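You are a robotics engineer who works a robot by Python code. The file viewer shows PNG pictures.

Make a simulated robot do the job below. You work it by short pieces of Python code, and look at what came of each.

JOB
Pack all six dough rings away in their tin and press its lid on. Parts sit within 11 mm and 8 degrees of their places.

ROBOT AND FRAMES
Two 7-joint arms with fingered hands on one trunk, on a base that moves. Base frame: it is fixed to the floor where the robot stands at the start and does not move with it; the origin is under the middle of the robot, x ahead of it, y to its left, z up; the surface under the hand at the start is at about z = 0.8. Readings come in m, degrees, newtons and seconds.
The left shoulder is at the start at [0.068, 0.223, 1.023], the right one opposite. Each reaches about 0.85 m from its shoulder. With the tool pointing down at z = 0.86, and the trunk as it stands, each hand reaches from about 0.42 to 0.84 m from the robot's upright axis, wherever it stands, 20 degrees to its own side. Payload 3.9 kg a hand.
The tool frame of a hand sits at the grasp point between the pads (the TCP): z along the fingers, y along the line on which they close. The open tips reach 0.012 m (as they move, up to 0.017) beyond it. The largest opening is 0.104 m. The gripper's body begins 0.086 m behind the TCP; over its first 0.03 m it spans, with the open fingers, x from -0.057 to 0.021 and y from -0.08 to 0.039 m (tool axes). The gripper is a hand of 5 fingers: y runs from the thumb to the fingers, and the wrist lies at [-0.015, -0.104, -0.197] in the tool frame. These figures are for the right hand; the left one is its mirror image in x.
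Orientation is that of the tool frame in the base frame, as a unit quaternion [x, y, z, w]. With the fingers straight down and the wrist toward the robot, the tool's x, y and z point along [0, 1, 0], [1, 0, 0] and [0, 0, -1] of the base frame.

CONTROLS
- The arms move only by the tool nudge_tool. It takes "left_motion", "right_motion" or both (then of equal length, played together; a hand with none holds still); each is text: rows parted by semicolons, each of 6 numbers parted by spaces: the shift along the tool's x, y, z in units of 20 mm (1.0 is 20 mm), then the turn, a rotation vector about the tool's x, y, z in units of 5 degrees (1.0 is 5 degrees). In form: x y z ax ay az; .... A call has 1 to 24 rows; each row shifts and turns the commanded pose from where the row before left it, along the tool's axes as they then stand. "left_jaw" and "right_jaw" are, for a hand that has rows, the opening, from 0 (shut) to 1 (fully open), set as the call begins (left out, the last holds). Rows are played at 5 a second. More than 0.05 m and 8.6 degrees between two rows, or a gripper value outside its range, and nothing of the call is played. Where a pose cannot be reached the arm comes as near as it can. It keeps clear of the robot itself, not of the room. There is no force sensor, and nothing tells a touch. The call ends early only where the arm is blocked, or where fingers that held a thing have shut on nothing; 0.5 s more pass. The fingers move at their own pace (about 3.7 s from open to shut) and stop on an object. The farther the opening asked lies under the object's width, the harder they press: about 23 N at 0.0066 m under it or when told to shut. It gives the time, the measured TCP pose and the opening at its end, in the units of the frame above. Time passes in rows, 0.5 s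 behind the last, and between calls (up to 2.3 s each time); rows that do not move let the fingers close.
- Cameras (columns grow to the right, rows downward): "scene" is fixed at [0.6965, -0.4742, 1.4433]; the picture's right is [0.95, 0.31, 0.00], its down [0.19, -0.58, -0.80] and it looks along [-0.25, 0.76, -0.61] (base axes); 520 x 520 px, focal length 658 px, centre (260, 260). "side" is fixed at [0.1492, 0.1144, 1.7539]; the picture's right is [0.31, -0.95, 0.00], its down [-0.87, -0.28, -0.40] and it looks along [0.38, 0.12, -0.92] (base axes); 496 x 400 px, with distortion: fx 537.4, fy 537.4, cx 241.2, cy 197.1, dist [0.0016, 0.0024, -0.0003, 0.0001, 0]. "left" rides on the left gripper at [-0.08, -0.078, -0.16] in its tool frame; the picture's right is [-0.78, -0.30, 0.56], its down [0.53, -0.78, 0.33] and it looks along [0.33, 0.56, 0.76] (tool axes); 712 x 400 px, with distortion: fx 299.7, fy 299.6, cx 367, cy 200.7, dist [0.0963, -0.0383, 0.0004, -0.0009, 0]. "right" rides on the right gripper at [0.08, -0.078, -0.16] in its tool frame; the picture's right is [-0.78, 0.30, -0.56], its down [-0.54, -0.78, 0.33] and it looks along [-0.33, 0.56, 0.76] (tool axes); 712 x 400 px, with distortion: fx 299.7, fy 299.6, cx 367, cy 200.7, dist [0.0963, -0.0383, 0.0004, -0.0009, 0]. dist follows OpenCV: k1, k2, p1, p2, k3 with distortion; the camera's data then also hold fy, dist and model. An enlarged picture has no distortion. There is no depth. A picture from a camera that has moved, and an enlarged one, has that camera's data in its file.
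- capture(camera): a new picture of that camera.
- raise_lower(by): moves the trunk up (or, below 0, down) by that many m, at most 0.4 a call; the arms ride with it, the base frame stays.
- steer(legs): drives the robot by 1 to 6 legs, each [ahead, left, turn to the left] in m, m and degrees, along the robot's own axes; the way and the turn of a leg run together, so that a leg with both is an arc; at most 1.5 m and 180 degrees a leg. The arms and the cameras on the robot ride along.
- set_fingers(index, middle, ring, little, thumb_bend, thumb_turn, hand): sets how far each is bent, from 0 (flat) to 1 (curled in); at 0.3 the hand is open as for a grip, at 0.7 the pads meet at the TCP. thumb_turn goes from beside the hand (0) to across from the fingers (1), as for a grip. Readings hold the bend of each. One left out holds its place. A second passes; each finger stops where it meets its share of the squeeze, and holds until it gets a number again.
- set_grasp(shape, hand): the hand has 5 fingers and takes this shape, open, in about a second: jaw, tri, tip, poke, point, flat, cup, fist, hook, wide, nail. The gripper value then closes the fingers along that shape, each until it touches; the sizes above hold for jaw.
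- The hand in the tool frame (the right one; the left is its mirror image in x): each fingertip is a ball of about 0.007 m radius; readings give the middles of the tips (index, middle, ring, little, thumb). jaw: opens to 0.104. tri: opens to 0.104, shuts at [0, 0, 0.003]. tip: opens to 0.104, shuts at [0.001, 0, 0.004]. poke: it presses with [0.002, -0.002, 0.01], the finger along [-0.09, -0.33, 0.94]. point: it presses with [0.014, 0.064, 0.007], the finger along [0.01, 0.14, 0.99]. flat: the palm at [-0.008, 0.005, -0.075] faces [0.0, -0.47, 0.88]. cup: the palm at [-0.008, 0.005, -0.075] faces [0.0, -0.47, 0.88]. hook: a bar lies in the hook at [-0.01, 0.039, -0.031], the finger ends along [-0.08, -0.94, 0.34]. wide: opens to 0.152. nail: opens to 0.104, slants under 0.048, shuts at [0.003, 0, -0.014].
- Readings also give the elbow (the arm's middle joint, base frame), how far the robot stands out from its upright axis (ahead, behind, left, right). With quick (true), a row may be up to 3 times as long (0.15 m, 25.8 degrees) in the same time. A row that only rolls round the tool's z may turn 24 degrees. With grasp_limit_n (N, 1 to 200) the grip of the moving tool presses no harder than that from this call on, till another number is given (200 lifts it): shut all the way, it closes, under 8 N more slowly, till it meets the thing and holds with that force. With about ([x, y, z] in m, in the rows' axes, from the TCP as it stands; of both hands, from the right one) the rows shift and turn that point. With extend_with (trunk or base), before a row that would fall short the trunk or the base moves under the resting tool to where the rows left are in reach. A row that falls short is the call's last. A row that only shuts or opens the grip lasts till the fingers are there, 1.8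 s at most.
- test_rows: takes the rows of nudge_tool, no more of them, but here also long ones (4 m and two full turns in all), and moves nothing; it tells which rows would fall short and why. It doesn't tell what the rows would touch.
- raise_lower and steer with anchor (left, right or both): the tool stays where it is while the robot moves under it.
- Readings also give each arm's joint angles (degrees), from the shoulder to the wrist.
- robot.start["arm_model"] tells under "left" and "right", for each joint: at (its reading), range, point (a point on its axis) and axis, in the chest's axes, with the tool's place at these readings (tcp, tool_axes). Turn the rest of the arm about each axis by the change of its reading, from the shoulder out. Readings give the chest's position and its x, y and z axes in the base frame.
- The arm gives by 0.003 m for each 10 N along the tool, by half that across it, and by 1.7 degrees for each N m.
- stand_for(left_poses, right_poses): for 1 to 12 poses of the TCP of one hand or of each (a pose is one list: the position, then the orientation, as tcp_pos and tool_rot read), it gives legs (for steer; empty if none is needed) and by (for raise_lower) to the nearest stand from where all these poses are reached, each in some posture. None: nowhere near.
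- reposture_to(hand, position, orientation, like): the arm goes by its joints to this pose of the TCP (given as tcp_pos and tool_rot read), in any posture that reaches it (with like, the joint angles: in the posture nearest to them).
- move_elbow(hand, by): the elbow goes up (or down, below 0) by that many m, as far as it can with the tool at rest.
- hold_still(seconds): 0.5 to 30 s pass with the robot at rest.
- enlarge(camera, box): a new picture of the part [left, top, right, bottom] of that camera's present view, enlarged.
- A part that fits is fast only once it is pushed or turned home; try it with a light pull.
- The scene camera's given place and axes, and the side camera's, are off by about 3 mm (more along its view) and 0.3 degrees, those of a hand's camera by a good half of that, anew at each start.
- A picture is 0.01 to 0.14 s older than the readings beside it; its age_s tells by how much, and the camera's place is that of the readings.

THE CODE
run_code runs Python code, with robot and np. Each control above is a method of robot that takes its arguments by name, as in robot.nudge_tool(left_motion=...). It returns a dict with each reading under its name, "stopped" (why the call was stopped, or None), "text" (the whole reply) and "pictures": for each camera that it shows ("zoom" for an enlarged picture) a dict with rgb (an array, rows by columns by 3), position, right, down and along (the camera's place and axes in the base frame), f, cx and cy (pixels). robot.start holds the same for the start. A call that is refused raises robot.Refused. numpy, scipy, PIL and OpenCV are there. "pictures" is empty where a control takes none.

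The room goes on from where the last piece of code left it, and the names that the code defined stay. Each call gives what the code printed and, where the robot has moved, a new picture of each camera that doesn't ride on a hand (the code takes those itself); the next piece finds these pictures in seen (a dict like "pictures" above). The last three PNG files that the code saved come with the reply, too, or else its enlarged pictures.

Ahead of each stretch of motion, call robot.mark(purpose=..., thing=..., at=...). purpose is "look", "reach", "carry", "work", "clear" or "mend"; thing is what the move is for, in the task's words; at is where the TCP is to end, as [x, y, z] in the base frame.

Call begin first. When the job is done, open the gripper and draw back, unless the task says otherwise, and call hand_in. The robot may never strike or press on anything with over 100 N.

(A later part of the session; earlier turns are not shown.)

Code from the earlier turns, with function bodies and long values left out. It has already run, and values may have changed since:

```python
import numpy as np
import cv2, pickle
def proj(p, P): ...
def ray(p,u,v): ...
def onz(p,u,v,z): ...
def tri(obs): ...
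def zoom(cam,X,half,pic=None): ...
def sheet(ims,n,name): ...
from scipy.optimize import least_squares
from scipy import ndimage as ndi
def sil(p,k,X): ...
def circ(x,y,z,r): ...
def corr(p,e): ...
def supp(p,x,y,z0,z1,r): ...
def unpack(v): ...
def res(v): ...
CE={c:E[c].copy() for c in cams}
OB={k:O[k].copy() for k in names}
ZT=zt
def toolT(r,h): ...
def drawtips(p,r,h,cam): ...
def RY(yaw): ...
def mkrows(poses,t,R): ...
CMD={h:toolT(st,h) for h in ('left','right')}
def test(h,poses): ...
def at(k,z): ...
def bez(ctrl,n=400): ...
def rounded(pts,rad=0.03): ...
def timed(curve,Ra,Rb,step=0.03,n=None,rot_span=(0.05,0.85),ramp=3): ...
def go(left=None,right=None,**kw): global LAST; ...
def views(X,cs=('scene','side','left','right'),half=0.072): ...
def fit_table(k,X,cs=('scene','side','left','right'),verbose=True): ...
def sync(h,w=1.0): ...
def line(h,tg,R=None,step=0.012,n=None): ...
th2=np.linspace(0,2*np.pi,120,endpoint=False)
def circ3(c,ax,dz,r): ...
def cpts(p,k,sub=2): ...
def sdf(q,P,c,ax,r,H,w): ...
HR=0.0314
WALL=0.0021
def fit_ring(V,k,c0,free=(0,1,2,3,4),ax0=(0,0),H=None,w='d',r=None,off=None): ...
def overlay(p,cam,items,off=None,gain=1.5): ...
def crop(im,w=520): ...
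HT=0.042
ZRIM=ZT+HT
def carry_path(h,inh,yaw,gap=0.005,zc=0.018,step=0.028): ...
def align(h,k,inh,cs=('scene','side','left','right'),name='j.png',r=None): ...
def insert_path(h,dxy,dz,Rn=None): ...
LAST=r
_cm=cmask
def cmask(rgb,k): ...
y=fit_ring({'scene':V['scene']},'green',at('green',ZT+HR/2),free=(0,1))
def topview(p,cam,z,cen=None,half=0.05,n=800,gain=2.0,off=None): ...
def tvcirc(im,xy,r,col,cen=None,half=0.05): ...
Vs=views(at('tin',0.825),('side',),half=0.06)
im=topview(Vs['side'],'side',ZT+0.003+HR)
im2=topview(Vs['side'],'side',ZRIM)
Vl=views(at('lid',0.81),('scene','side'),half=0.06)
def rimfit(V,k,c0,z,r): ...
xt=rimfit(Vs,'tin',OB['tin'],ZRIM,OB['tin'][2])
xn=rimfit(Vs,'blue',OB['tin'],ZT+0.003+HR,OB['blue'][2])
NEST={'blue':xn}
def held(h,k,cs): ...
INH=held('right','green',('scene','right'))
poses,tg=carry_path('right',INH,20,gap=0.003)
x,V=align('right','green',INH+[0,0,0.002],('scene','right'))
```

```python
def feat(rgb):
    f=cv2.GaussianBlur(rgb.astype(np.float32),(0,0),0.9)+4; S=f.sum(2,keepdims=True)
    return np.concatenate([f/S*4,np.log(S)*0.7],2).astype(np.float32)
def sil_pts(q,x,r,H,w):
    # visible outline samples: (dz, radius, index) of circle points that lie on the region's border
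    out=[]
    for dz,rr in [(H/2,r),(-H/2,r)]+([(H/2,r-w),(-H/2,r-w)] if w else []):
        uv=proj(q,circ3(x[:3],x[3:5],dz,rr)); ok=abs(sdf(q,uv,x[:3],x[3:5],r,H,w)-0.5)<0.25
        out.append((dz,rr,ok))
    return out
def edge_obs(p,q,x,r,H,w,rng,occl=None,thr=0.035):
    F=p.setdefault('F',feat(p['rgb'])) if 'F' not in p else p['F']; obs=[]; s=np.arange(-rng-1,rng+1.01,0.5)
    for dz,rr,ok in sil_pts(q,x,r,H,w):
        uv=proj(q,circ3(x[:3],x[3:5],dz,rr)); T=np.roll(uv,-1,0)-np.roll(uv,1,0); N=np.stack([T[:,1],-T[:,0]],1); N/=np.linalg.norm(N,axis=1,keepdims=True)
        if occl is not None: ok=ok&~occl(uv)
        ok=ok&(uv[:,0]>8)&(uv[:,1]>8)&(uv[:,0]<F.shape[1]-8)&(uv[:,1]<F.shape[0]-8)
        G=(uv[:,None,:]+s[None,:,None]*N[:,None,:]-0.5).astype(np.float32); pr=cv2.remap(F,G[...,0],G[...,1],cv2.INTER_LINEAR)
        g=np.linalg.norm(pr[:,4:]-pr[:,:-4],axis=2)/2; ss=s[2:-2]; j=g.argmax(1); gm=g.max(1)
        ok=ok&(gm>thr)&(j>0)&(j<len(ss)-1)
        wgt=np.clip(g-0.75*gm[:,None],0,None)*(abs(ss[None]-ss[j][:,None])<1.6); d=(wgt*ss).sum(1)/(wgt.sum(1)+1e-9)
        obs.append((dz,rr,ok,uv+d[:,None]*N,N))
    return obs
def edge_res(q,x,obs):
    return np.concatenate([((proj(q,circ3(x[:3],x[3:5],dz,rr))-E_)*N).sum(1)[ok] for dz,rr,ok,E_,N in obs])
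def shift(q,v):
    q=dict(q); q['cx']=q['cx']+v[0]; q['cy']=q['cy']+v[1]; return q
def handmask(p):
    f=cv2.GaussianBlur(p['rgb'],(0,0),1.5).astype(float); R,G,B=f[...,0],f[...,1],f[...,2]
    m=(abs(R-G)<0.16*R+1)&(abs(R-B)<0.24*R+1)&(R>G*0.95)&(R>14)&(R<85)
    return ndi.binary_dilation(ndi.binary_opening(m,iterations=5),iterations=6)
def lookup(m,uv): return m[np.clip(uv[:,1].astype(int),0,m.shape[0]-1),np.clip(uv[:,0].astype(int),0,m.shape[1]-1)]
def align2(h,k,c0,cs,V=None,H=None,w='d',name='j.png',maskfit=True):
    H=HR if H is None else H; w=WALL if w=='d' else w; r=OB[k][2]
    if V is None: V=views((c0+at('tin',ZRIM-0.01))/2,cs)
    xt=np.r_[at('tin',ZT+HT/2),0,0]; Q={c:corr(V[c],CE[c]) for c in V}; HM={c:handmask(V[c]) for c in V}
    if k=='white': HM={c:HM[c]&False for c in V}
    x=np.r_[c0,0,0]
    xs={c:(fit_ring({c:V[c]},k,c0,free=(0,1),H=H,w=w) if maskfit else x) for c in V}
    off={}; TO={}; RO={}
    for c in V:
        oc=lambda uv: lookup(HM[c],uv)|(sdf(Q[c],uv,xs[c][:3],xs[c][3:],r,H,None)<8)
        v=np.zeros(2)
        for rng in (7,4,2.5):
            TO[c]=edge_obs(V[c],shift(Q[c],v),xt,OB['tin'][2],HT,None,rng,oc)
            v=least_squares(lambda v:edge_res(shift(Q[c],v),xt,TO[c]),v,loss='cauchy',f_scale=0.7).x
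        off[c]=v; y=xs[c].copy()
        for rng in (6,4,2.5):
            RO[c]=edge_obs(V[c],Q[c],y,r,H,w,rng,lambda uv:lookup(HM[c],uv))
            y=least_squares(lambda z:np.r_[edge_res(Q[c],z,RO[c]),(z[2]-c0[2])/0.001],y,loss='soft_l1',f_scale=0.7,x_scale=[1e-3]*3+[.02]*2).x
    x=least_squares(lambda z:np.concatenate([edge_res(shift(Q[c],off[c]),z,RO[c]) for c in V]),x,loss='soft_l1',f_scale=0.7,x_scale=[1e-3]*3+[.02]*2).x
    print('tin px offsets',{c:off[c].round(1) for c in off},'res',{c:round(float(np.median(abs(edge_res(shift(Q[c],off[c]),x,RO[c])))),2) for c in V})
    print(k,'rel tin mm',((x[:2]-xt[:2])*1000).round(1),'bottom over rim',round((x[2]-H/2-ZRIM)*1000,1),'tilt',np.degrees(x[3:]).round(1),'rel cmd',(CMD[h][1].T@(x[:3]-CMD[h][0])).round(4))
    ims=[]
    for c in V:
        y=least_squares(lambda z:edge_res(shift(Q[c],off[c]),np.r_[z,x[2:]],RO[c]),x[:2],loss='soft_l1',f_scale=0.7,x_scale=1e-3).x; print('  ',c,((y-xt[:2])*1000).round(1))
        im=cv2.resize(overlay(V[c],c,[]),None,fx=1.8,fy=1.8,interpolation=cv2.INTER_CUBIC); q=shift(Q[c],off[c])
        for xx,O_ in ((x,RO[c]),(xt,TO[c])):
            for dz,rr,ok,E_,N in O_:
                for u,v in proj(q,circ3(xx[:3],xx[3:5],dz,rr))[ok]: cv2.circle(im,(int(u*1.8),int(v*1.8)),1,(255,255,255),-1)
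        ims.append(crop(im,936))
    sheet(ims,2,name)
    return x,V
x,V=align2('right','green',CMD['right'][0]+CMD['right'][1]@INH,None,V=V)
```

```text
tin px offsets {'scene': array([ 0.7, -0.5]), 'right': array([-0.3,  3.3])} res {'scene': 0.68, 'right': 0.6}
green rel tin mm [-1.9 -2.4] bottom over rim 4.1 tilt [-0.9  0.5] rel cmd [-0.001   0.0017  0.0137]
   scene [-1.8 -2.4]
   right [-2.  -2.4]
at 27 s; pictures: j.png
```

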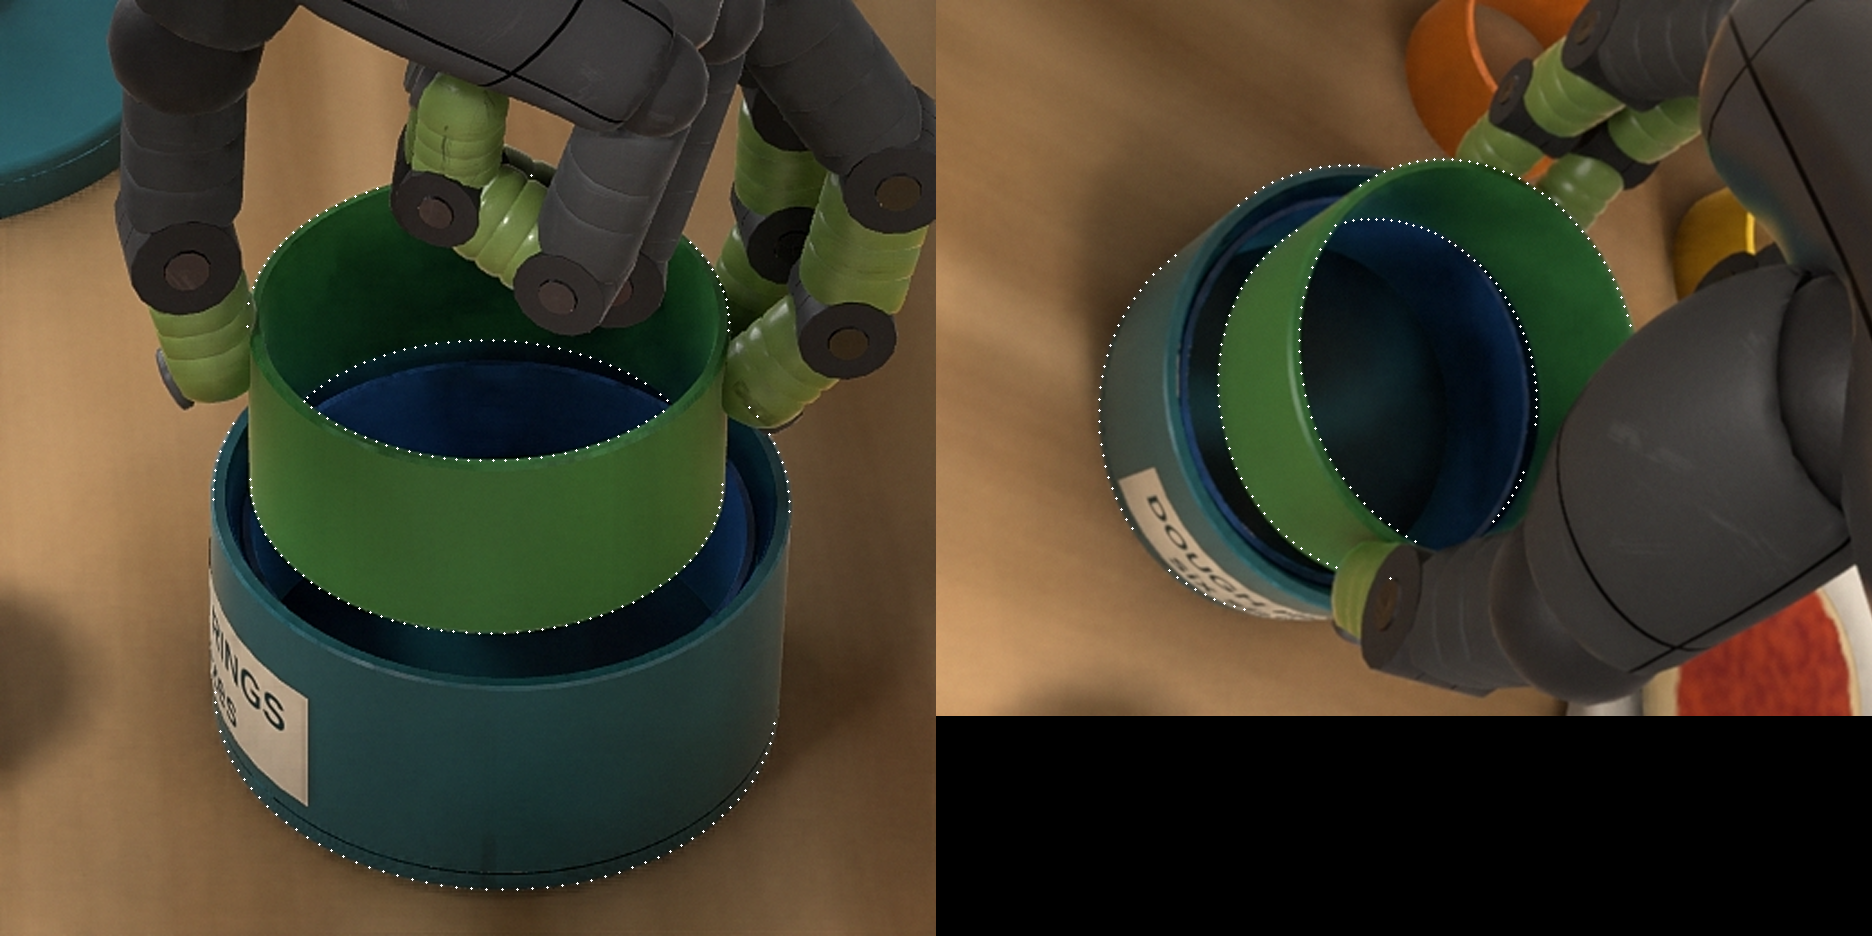

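```python
def insert(h,k,x,target,depth=0.016):
    d=np.array(target)-(x[:2]-x[3:5]*0.011); dz=x[2]-HR/2-ZRIM+depth
    print('shift',(d*1000).round(1),'down',round(dz*1000,1))
    go(**{h:insert_path(h,d,dz)})
    return x[:3]+[d[0],d[1],-dz]
def check_in(h,k,c0):
    V=views(at('tin',0.835),('scene',h)); Q={c:corr(V[c],CE[c]) for c in V}
    y=rimfit({'scene':V['scene']},k,c0,c0[2]+HR/2,OB[k][2]); print('top rim vs expected mm',((y-c0[:2])*1000).round(1))
    sheet([crop(cv2.resize(overlay(V[c],c,[(np.r_[c0,0,0],OB[k][2],HR,(255,255,255))]),None,fx=1.6,fy=1.6),832) for c in V],2,'k.png')
c1=insert('right','green',x,NEST['blue'])
check_in('right','green',c1)
```

```text
shift [2.2 2.6] down 20.1
right t 28.6 pos [0.5017 0.2093 0.8552] err mm [-1.5 -0.1  3.3] rot err [-0.03  0.16 -0.05] open 0.0663 stopped None
  tips [[0.0088, 0.0404, 0.004], [-0.009, 0.0408, 0.0046], [0.0002, -0.04, 0.0025]] q [110.1, -10.0, -93.6, 79.8, -116.7, 74.6, -104.6] chest [0.0316, 0.0039, 1.0316]
top rim vs expected mm [0.2 2.5]
at 29 s; pictures: scene, side, k.png
```

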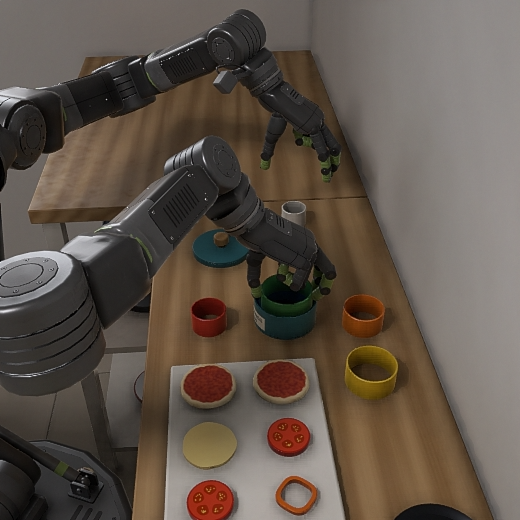

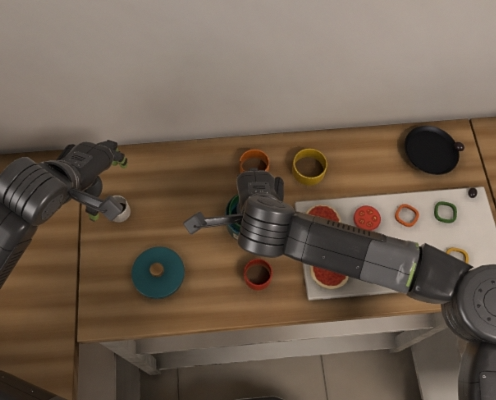

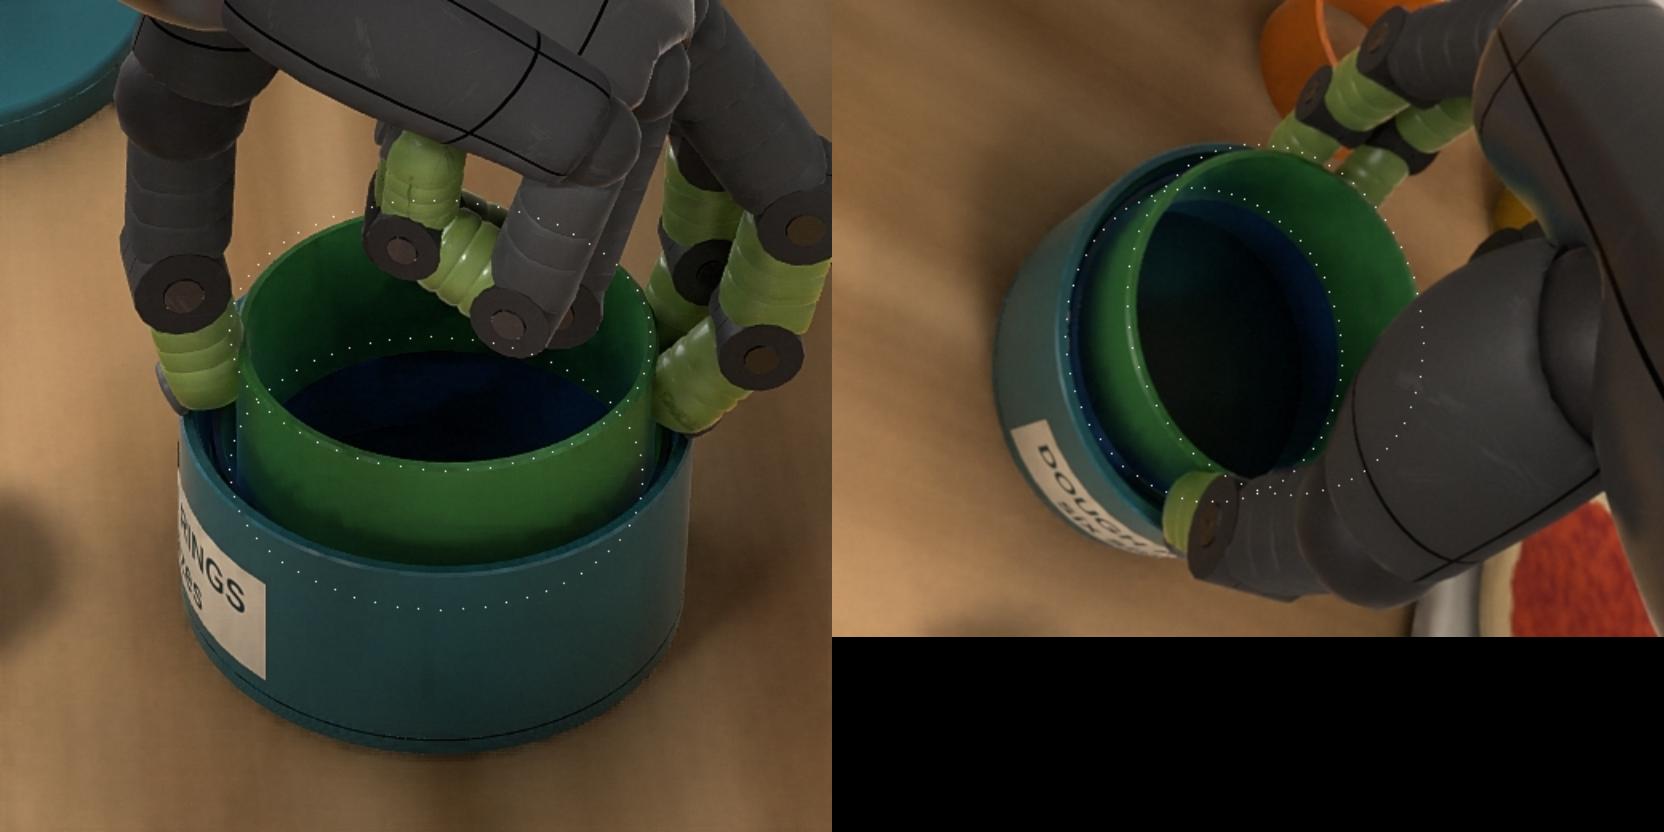

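```python
def fit_in(h,k,c0,V=None):
    if V is None: V=views(at('tin',0.835),('scene',h))
    Q={c:corr(V[c],CE[c]) for c in V}; HM={c:handmask(V[c])&(k!='white') for c in V}; x=np.r_[c0,0,0]; r=OB[k][2]
    c='scene'; xt=np.r_[at('tin',ZRIM),0,0]
    for rng in (8,5,3):
        O_=edge_obs(V[c],Q[c],x,r,HR,WALL,rng,lambda uv:lookup(HM[c],uv)); O_=[O_[0],O_[2],O_[3]]
        x=least_squares(lambda z:np.r_[edge_res(Q[c],z,O_),(z[2]-c0[2])/0.0002],x,loss='soft_l1',f_scale=0.7,x_scale=[1e-3]*3+[.02]*2).x
    print(k,'vs expected mm',((x[:3]-c0)*1000).round(1),'tilt',np.degrees(x[3:]).round(1))
    sheet([crop(cv2.resize(overlay(V[c],c,[(x,r,HR,(255,255,255))]),None,fx=1.4,fy=1.4),728) for c in V],2,'k.png')
    return x
x=fit_in('right','green',c1)
if np.degrees(np.linalg.norm(x[3:]))<4:
    robot.mark(purpose='clear',thing='green dough ring',at=CMD['right'][0].tolist())
    r=go(right=[CMD['right']],right_jaw=0.81)
    V=views(at('tin',0.83),('scene','right')); sheet([crop(overlay(V[c],c,[])) for c in V],2,'l.png')
```

```text
green vs expected mm [ 1.5 -0.1 -0.2] tilt [-1.   0.8]
right t 30.2 pos [0.5019 0.2092 0.8554] err mm [-1.3 -0.2  3.5] rot err [-0.03  0.16 -0.05] open 0.084 stopped None
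  tips [[0.0098, 0.0497, 0.0043], [-0.0091, 0.0489, 0.0035], [0.0003, -0.0505, 0.003]] q [110.1, -10.0, -93.6, 79.8, -116.7, 74.6, -104.6] chest [0.0315, 0.0039, 1.0316]
at 30 s; pictures: scene, side, k.png, l.png
```

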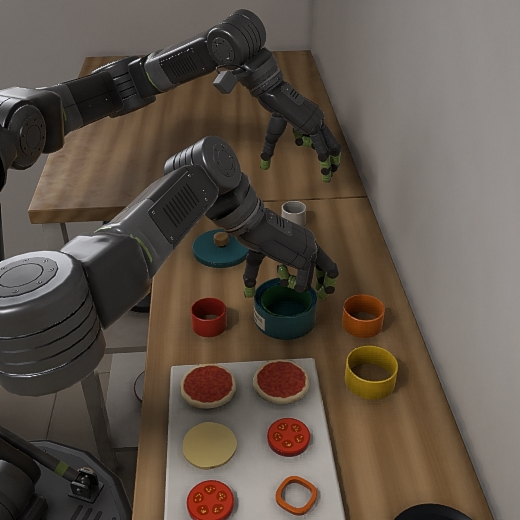

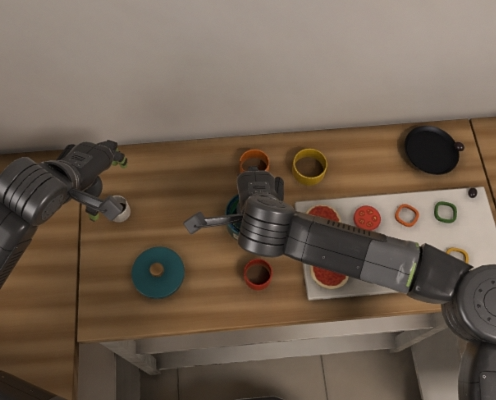

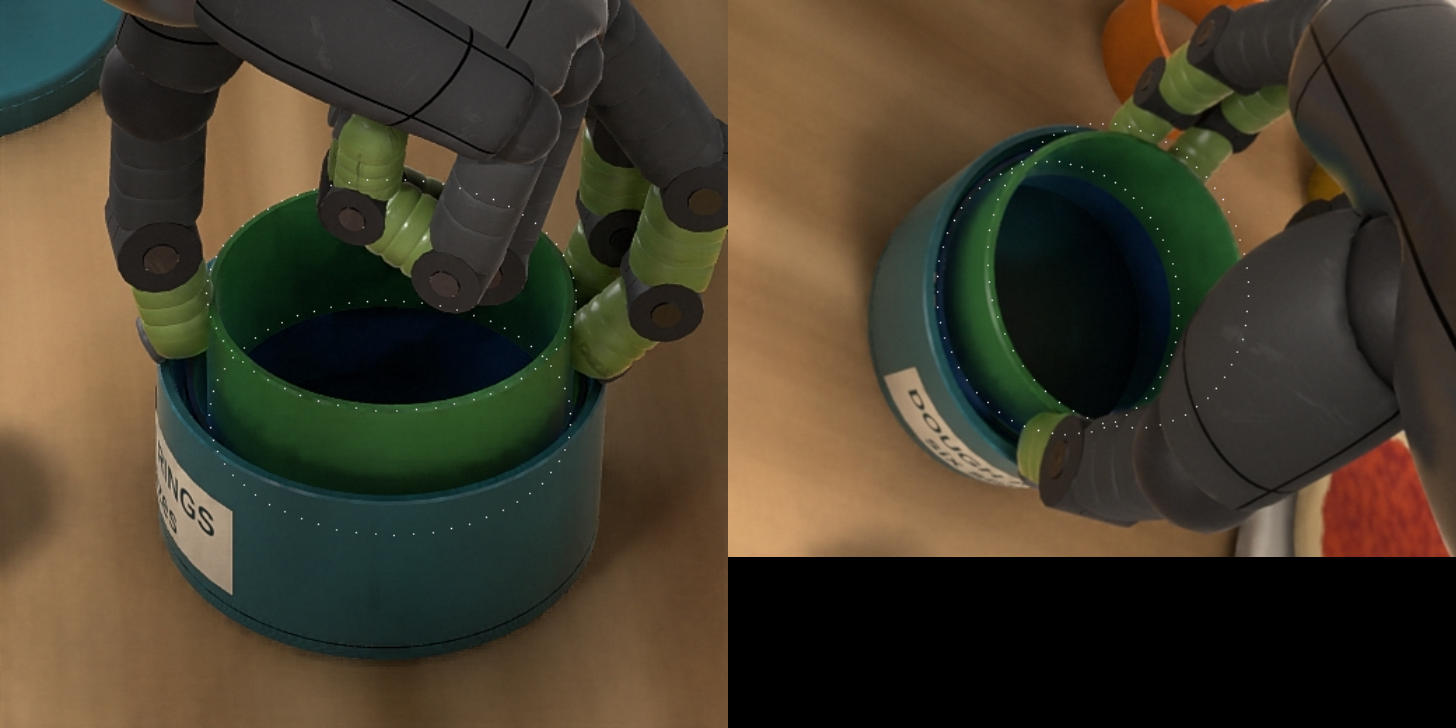

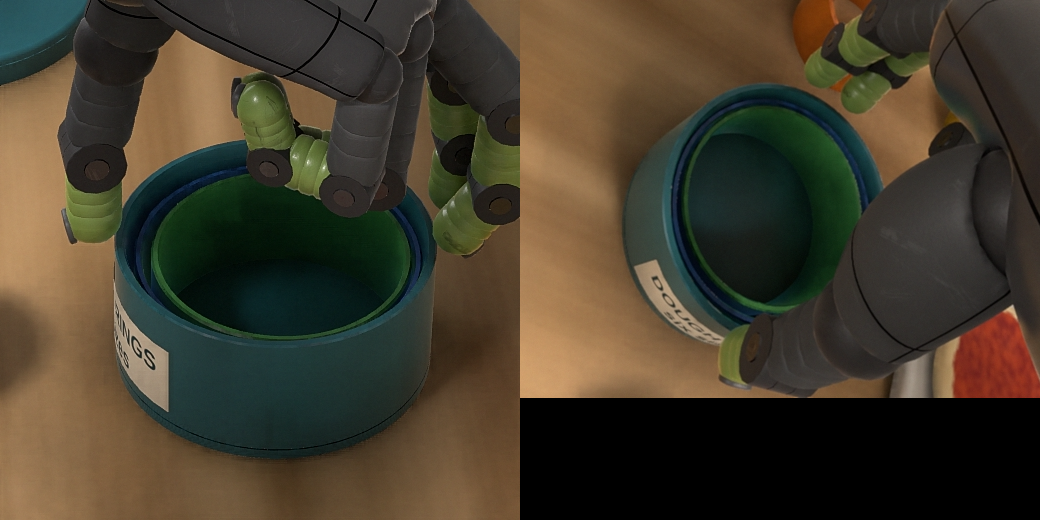

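```python
def reach_path(h,k,yaw,inh,zc=0.885,step=0.028,n=None):
    Rn=RY(yaw); tg=at(k,ZT+HR/2)-Rn@np.array(inh); t0=CMD[h][0]
    cv=rounded([t0,[t0[0],t0[1],zc],[tg[0],tg[1],zc],tg],[0.02,0.028])
    return timed(cv,CMD[h][1],Rn,step=step,rot_span=(0.1,0.7),n=n),tg
def pick(h,k,yaw,inh,jaw=None,cs=('scene',)):
    poses,tg=reach_path(h,k,yaw,inh); test(h,poses)
    robot.mark(purpose='reach',thing=k+' dough ring',at=tg.tolist())
    go(**{h:poses},**({h+'_jaw':jaw} if jaw else {}))
    return grip(h,k,cs)
def grip(h,k,cs):
    V=views(at(k,0.815),cs+(h,)); y=fit_ring({h:V[h]},k,at(k,ZT+HR/2),free=(0,1)); t,R=toolT(LAST,h); rel=R.T@(y[:3]-t)
    P=cpts(V[h],k); fr=np.mean(abs(sdf(corr(V[h],CE[h]),P,y[:3],y[3:],OB[k][2],HR,WALL))<3) if len(P) else 0
    print('ring in tool',rel.round(4),'inliers',round(fr,2),len(P))
    if fr>0.25 and abs(rel[0])<0.003 and abs(rel[1]-0.002)<0.005:
        go(**{h:[CMD[h]],h+'_jaw':0.0},grasp_limit_n=8)
        return held(h,k,cs+(h,))
    sheet([crop(overlay(V[c],c,[(y,OB[k][2],HR,(255,255,255))])) for c in V],3,'i.png')
def nestview(k,cam='side'):
    Vs=views(at('tin',0.825),(cam,),half=0.06); p=Vs[cam]; q=corr(p,CE[cam]); out=[]
    HM=handmask(p)
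    for kk,z in ((k,ZT+0.003+HR),('tin',ZRIM)):
        v=rimfit(Vs,kk,OB['tin'],z,OB[kk][2]); print(kk,'rel tin',((v-OB['tin'][:2])*1000).round(1))
        out.append((v,tvcirc(topview(p,cam,z),v,OB[kk][2],(255,255,255))))
    sheet([o[1] for o in out],2,'l.png'); return out[0][0],out[1][0]
INH=pick('right','yellow',10,[0,0.003,0.0143])
xn,xt=nestview('green')
```

```text
right every row is in reach
right fingertips at the last pose, as now bent (base frame): [[0.688, 0.145, 0.824], [0.691, 0.127, 0.824], [0.638, 0.101, 0.884], [0.64, 0.089, 0.891], [0.592, 0.119, 0.825]]
right t 33.0 pos [0.64   0.1272 0.8273] err mm [-1.4 -1.2  0.8] rot err [-0.1   0.24  0.14] open 0.084 stopped None
  tips [[0.0098, 0.0497, 0.0043], [-0.0091, 0.0489, 0.0035], [0.0003, -0.0505, 0.003]] q [105.2, -5.0, -95.0, 60.1, -116.5, 67.1, -117.7] chest [0.0312, 0.0027, 1.0313]
ring in tool [-0.0007  0.0024  0.0151] inliers 0.78 489
right t 34.9 pos [0.6402 0.1276 0.8278] err mm [-1.2 -0.8  1.3] rot err [-0.1   0.24 -0.02] open 0.059 stopped None
  tips [[0.0083, 0.0347, 0.0041], [-0.0091, 0.0339, 0.0043], [-0.0003, -0.0399, 0.0038]] q [105.2, -5.2, -95.0, 59.9, -116.5, 67.1, -117.8] chest [0.031, 0.0026, 1.0313]
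yellow moved [-2.5 -0.4] rel cmd [0.     0.0004 0.0143] hand cam [-0.0004 -0.0009  0.0148] tilt [ 0.1 -1.9]
green rel tin [1.8 1.3]
tin rel tin [0. 0.]
at 35 s; pictures: scene, side, i.png, l.png
```

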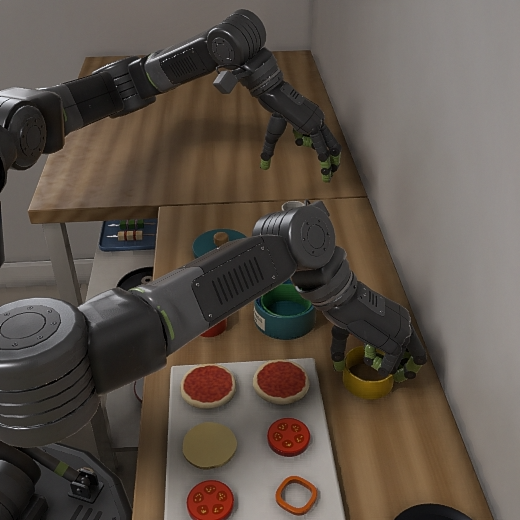

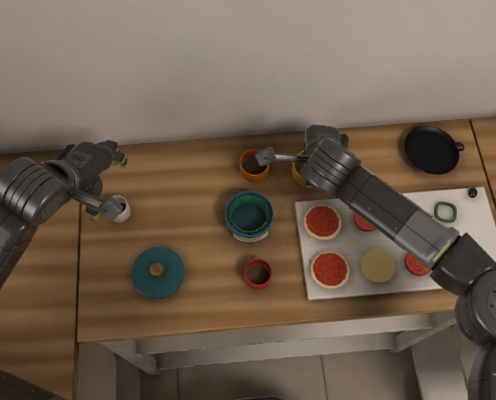

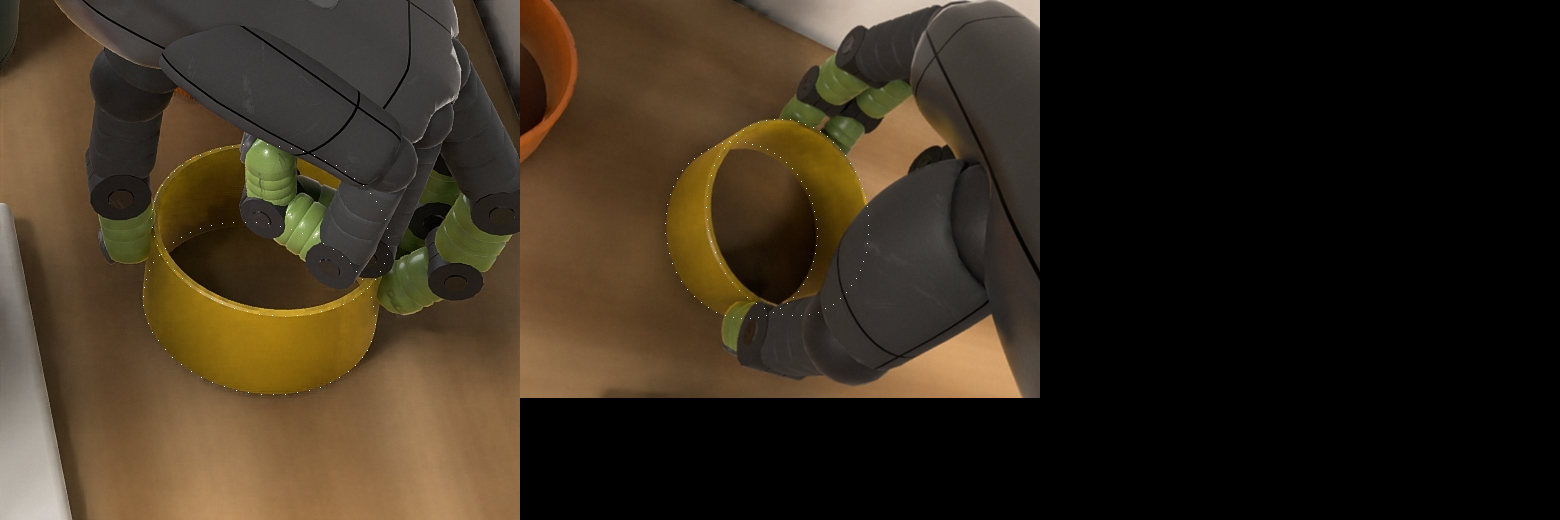

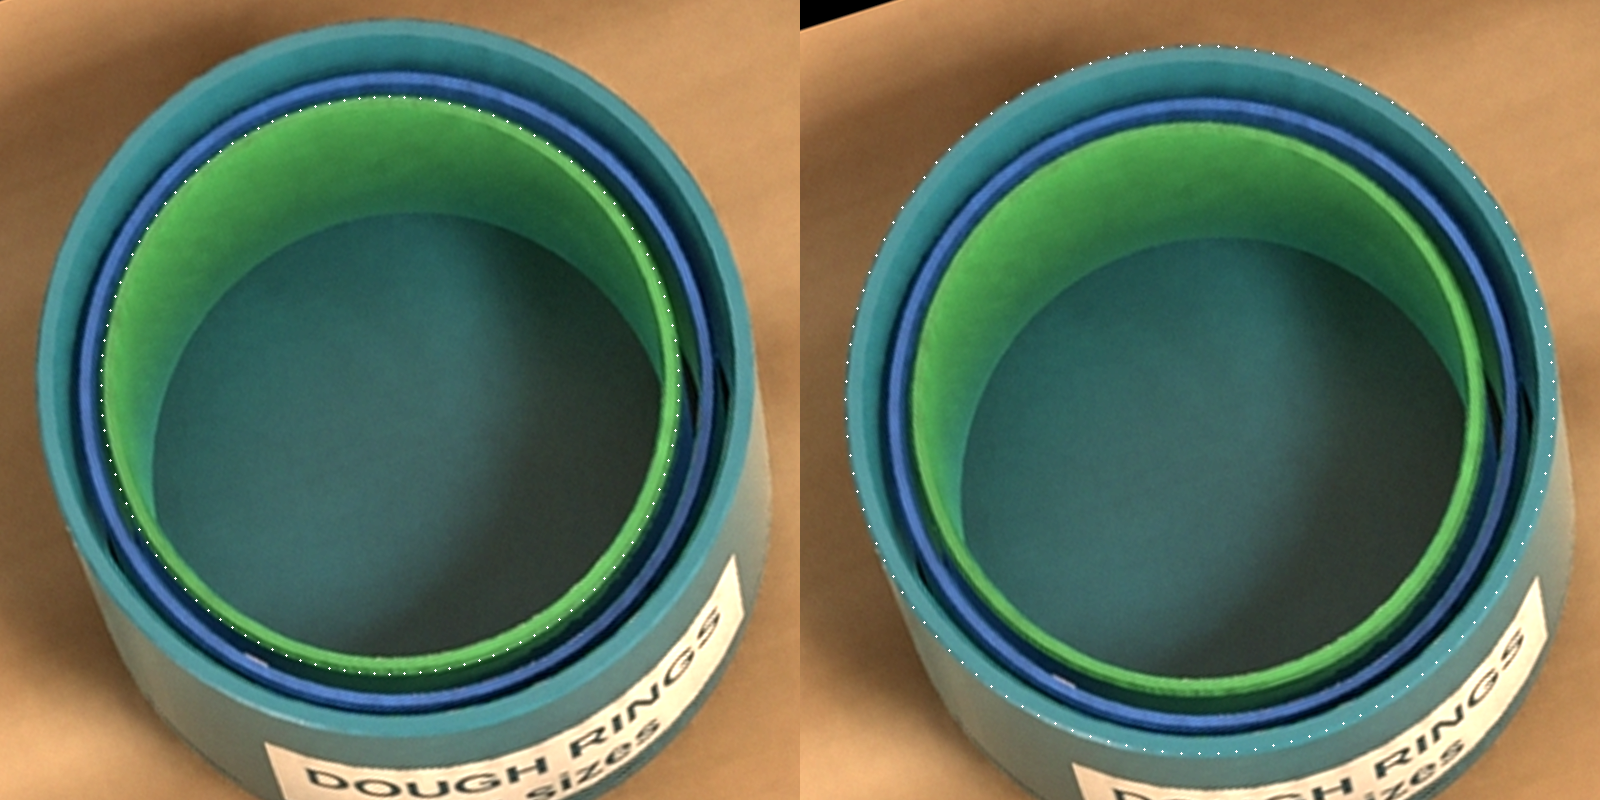

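```python
NEST['green']=OB['tin'][:2]+[0.0019,0.0011]
def carry(h,k,inh,yaw,target,gap=0.002,zc=0.016,cs=('scene',)):
    Rn=RY(yaw); c0=np.r_[target,ZRIM+gap+HR/2]; tg=c0-Rn@inh; t0=CMD[h][0]; zz=tg[2]+zc
    cv=rounded([t0,[t0[0],t0[1],zz],[tg[0],tg[1],zz],tg],[0.02,0.03])
    poses=timed(cv,CMD[h][1],Rn,step=0.028,rot_span=(0.3,0.9)); test(h,poses)
    robot.mark(purpose='carry',thing=k+' dough ring',at=(tg-[0,0,0.018]).tolist())
    go(**{h:poses})
    return align2(h,k,c0,cs+(h,))
x,V=carry('right','yellow',INH,20,NEST['green'])
```

```text
right every row is in reach
right fingertips at the last pose, as now bent (base frame): [[0.535, 0.228, 0.868], [0.541, 0.212, 0.868], [0.508, 0.182, 0.933], [0.512, 0.172, 0.939], [0.468, 0.195, 0.869]]
right t 37.8 pos [0.5047 0.2083 0.8703] err mm [-1.6 -1.4 -0.2] rot err [0.07 0.09 0.2 ] open 0.0575 stopped None
  tips [[0.0083, 0.0347, 0.0041], [-0.0091, 0.0339, 0.0043], [-0.0003, -0.0399, 0.0038]] q [110.8, -10.0, -91.4, 78.8, -115.9, 76.1, -106.7] chest [0.0294, 0.0027, 1.0318]
tin px offsets {'scene': array([ 0.6, -0.4]), 'right': array([0.1, 3.9])} res {'scene': 0.76, 'right': 0.73}
yellow rel tin mm [0.4 0.6] bottom over rim 1.4 tilt [0.3 1. ] rel cmd [ 0.     -0.0011  0.0149]
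   scene [0.6 0.6]
   right [0.4 0.5]
at 38 s; pictures: scene, side, j.png
```

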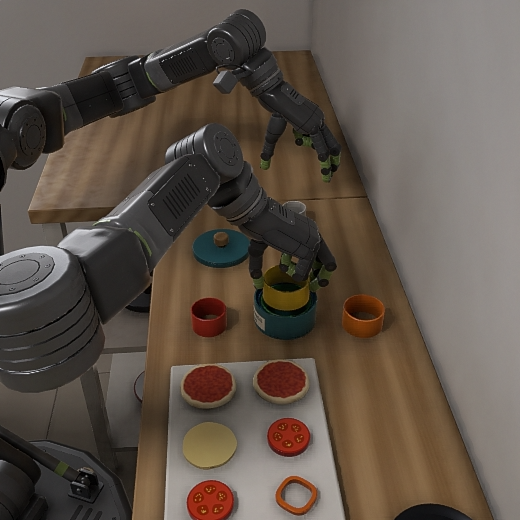

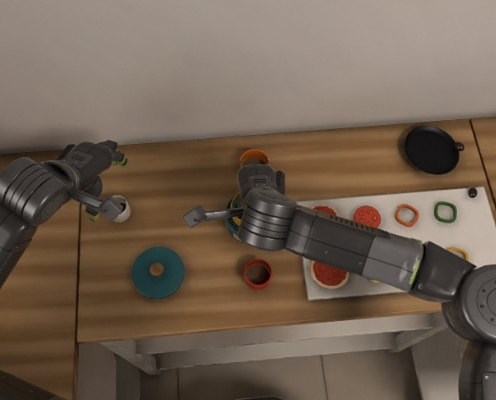

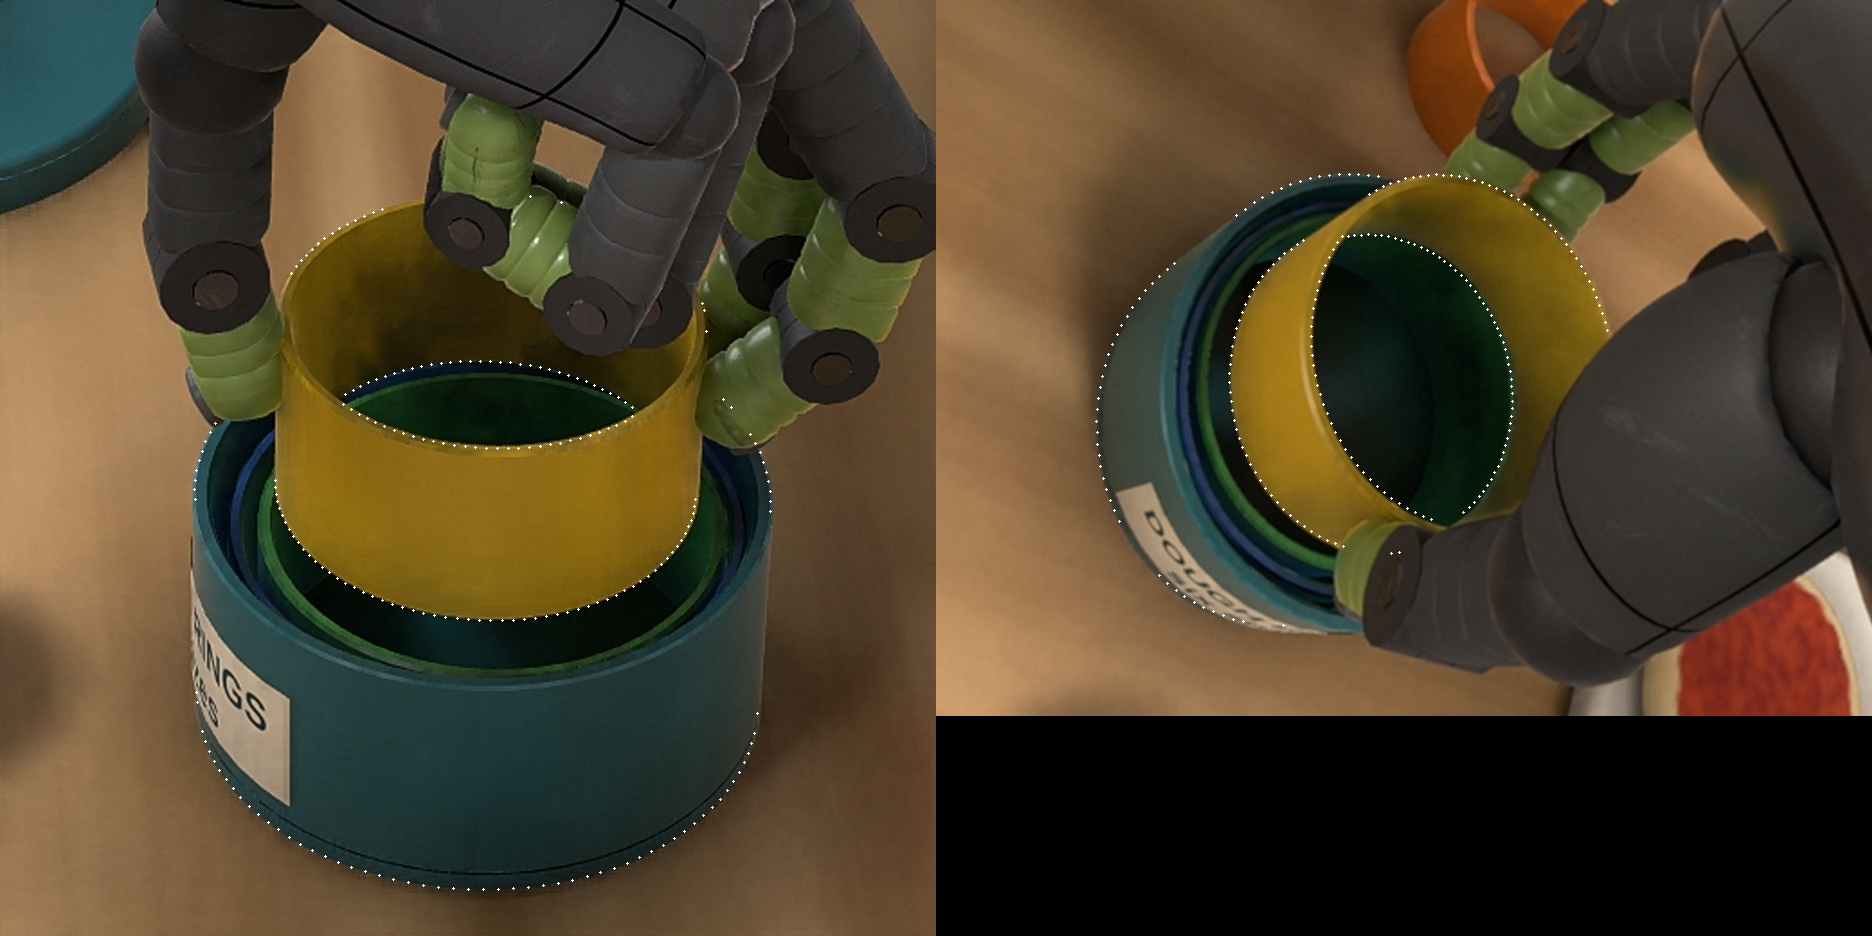

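```python
def release(h,k,c1,jaw):
    x=fit_in(h,k,c1)
    if np.degrees(np.linalg.norm(x[3:]))<4.5 and np.linalg.norm(x[:2]-c1[:2])<0.0028:
        robot.mark(purpose='clear',thing=k+' dough ring',at=CMD[h][0].tolist())
        go(**{h:[CMD[h]],h+'_jaw':jaw})
        V=views(at('tin',0.83),('scene',h)); sheet([crop(overlay(V[c],c,[])) for c in V],2,'l.png')
c1=insert('right','yellow',x,OB['tin'][:2]+[0.0012,0.0008],0.0155)
release('right','yellow',c1,0.73)
```

```text
shift [0.8 0.4] down 16.9
right t 39.1 pos [0.5066 0.2099 0.8545] err mm [-0.5 -0.3  0.9] rot err [ 0.09 -0.07  0.2 ] open 0.0575 stopped None
  tips [[0.0083, 0.0347, 0.0041], [-0.0091, 0.0339, 0.0043], [-0.0003, -0.0399, 0.0038]] q [109.4, -10.3, -92.9, 78.6, -117.3, 74.9, -105.8] chest [0.0294, 0.0028, 1.0318]
yellow vs expected mm [ 0.6  2.6 -0.1] tilt [-0.4  1.8]
right t 40.7 pos [0.5067 0.2098 0.8549] err mm [-0.4 -0.4  1.3] rot err [ 0.09 -0.07  0.2 ] open 0.0759 stopped None
  tips [[0.0088, 0.0446, 0.004], [-0.0094, 0.0447, 0.0034], [-0.0001, -0.0453, 0.0033]] q [109.4, -10.3, -92.9, 78.6, -117.3, 74.9, -105.9] chest [0.0294, 0.0027, 1.0318]
at 41 s; pictures: scene, side, k.png, l.png
```

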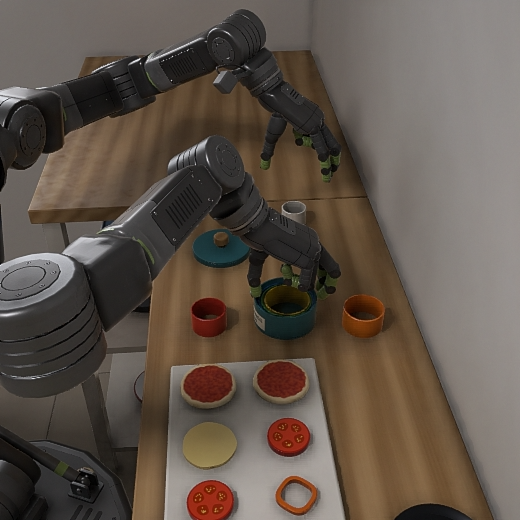

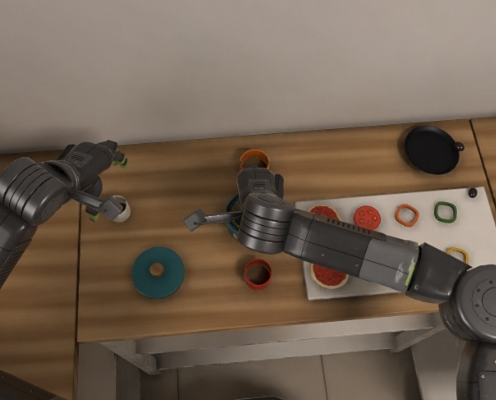

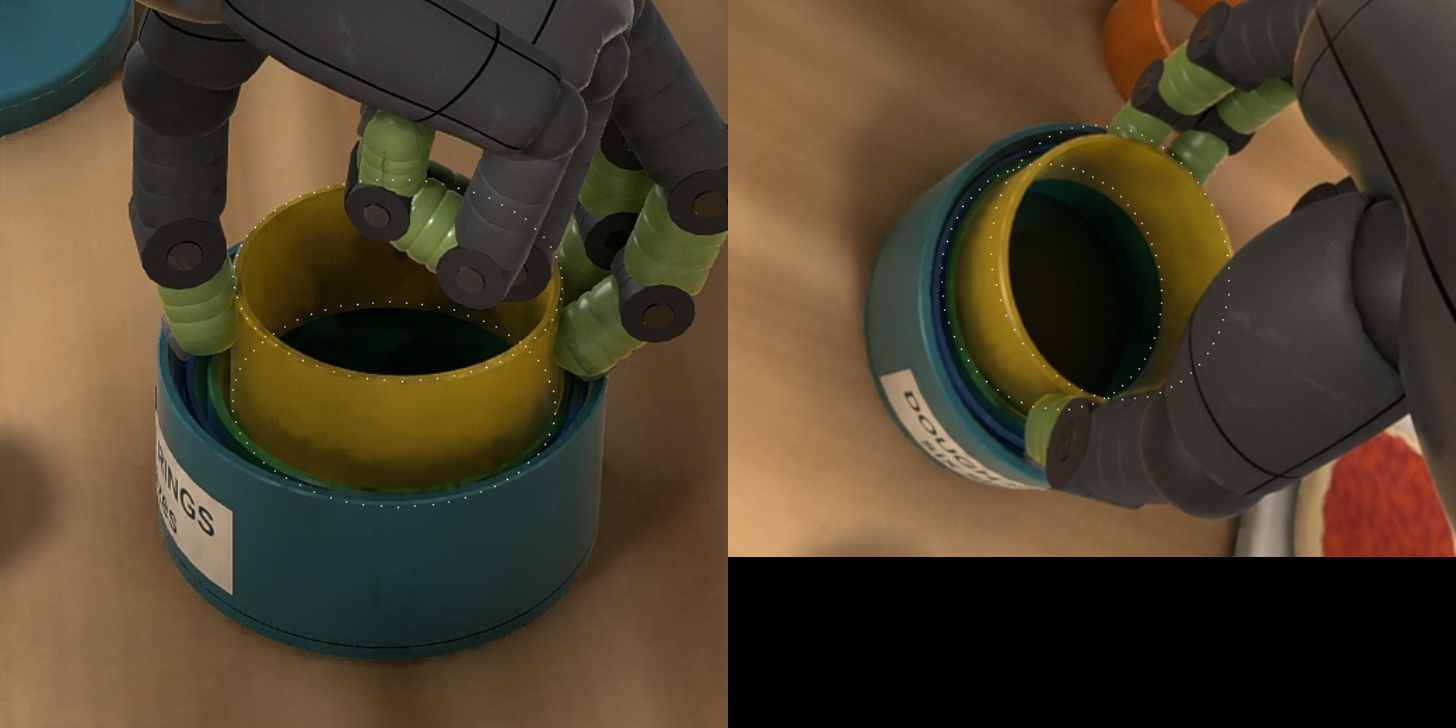

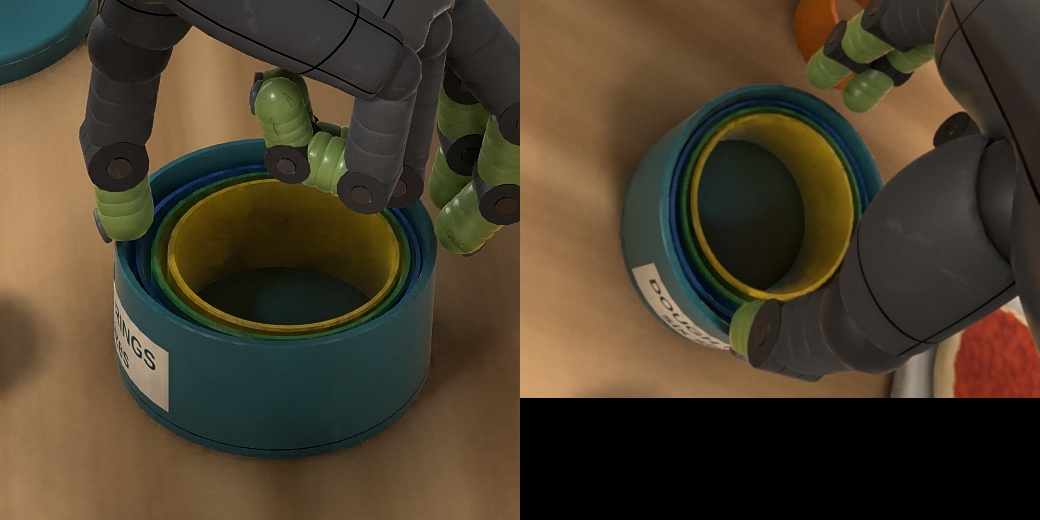

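```python
xn_s,_=nestview('yellow','scene')
INH=pick('right','orange',15,[0,0.001,0.0143])
xn,xt=nestview('yellow')
```

```text
yellow rel tin [1.  0.9]
tin rel tin [ 0.3 -0.6]
right every row is in reach
right fingertips at the last pose, as now bent (base frame): [[0.653, 0.251, 0.824], [0.658, 0.234, 0.824], [0.612, 0.205, 0.885], [0.614, 0.193, 0.891], [0.567, 0.219, 0.825]]
right t 43.2 pos [0.6131 0.2314 0.8262] err mm [ 0.8 -0.4 -0.3] rot err [0.3  0.2  0.27] open 0.076 stopped None
  tips [[0.0088, 0.0446, 0.004], [-0.0094, 0.0447, 0.0034], [-0.0001, -0.0453, 0.0033]] q [104.1, -22.8, -94.2, 41.1, -114.3, 64.6, -124.2] chest [0.0296, 0.003, 1.0318]
ring in tool [ 0.    -0.002  0.014] inliers 0.64 522
right t 45.2 pos [0.6129 0.2313 0.8264] err mm [ 0.6 -0.5 -0.1] rot err [0.3  0.2  0.27] open 0.05 stopped None
  tips [[0.0079, 0.0323, 0.0042], [-0.0093, 0.0308, 0.0042], [-0.0005, -0.0348, 0.0031]] q [104.2, -22.7, -94.3, 41.3, -114.4, 64.7, -124.1] chest [0.0296, 0.003, 1.0318]
orange moved [1.6 0.8] rel cmd [0.0003 0.0028 0.0143] hand cam [ 0.0003 -0.0008  0.0135] tilt [-1.3 -1.3]
yellow rel tin [3.2 0.6]
tin rel tin [-0.1  0. ]
at 45 s; pictures: scene, side, i.png, l.png
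```

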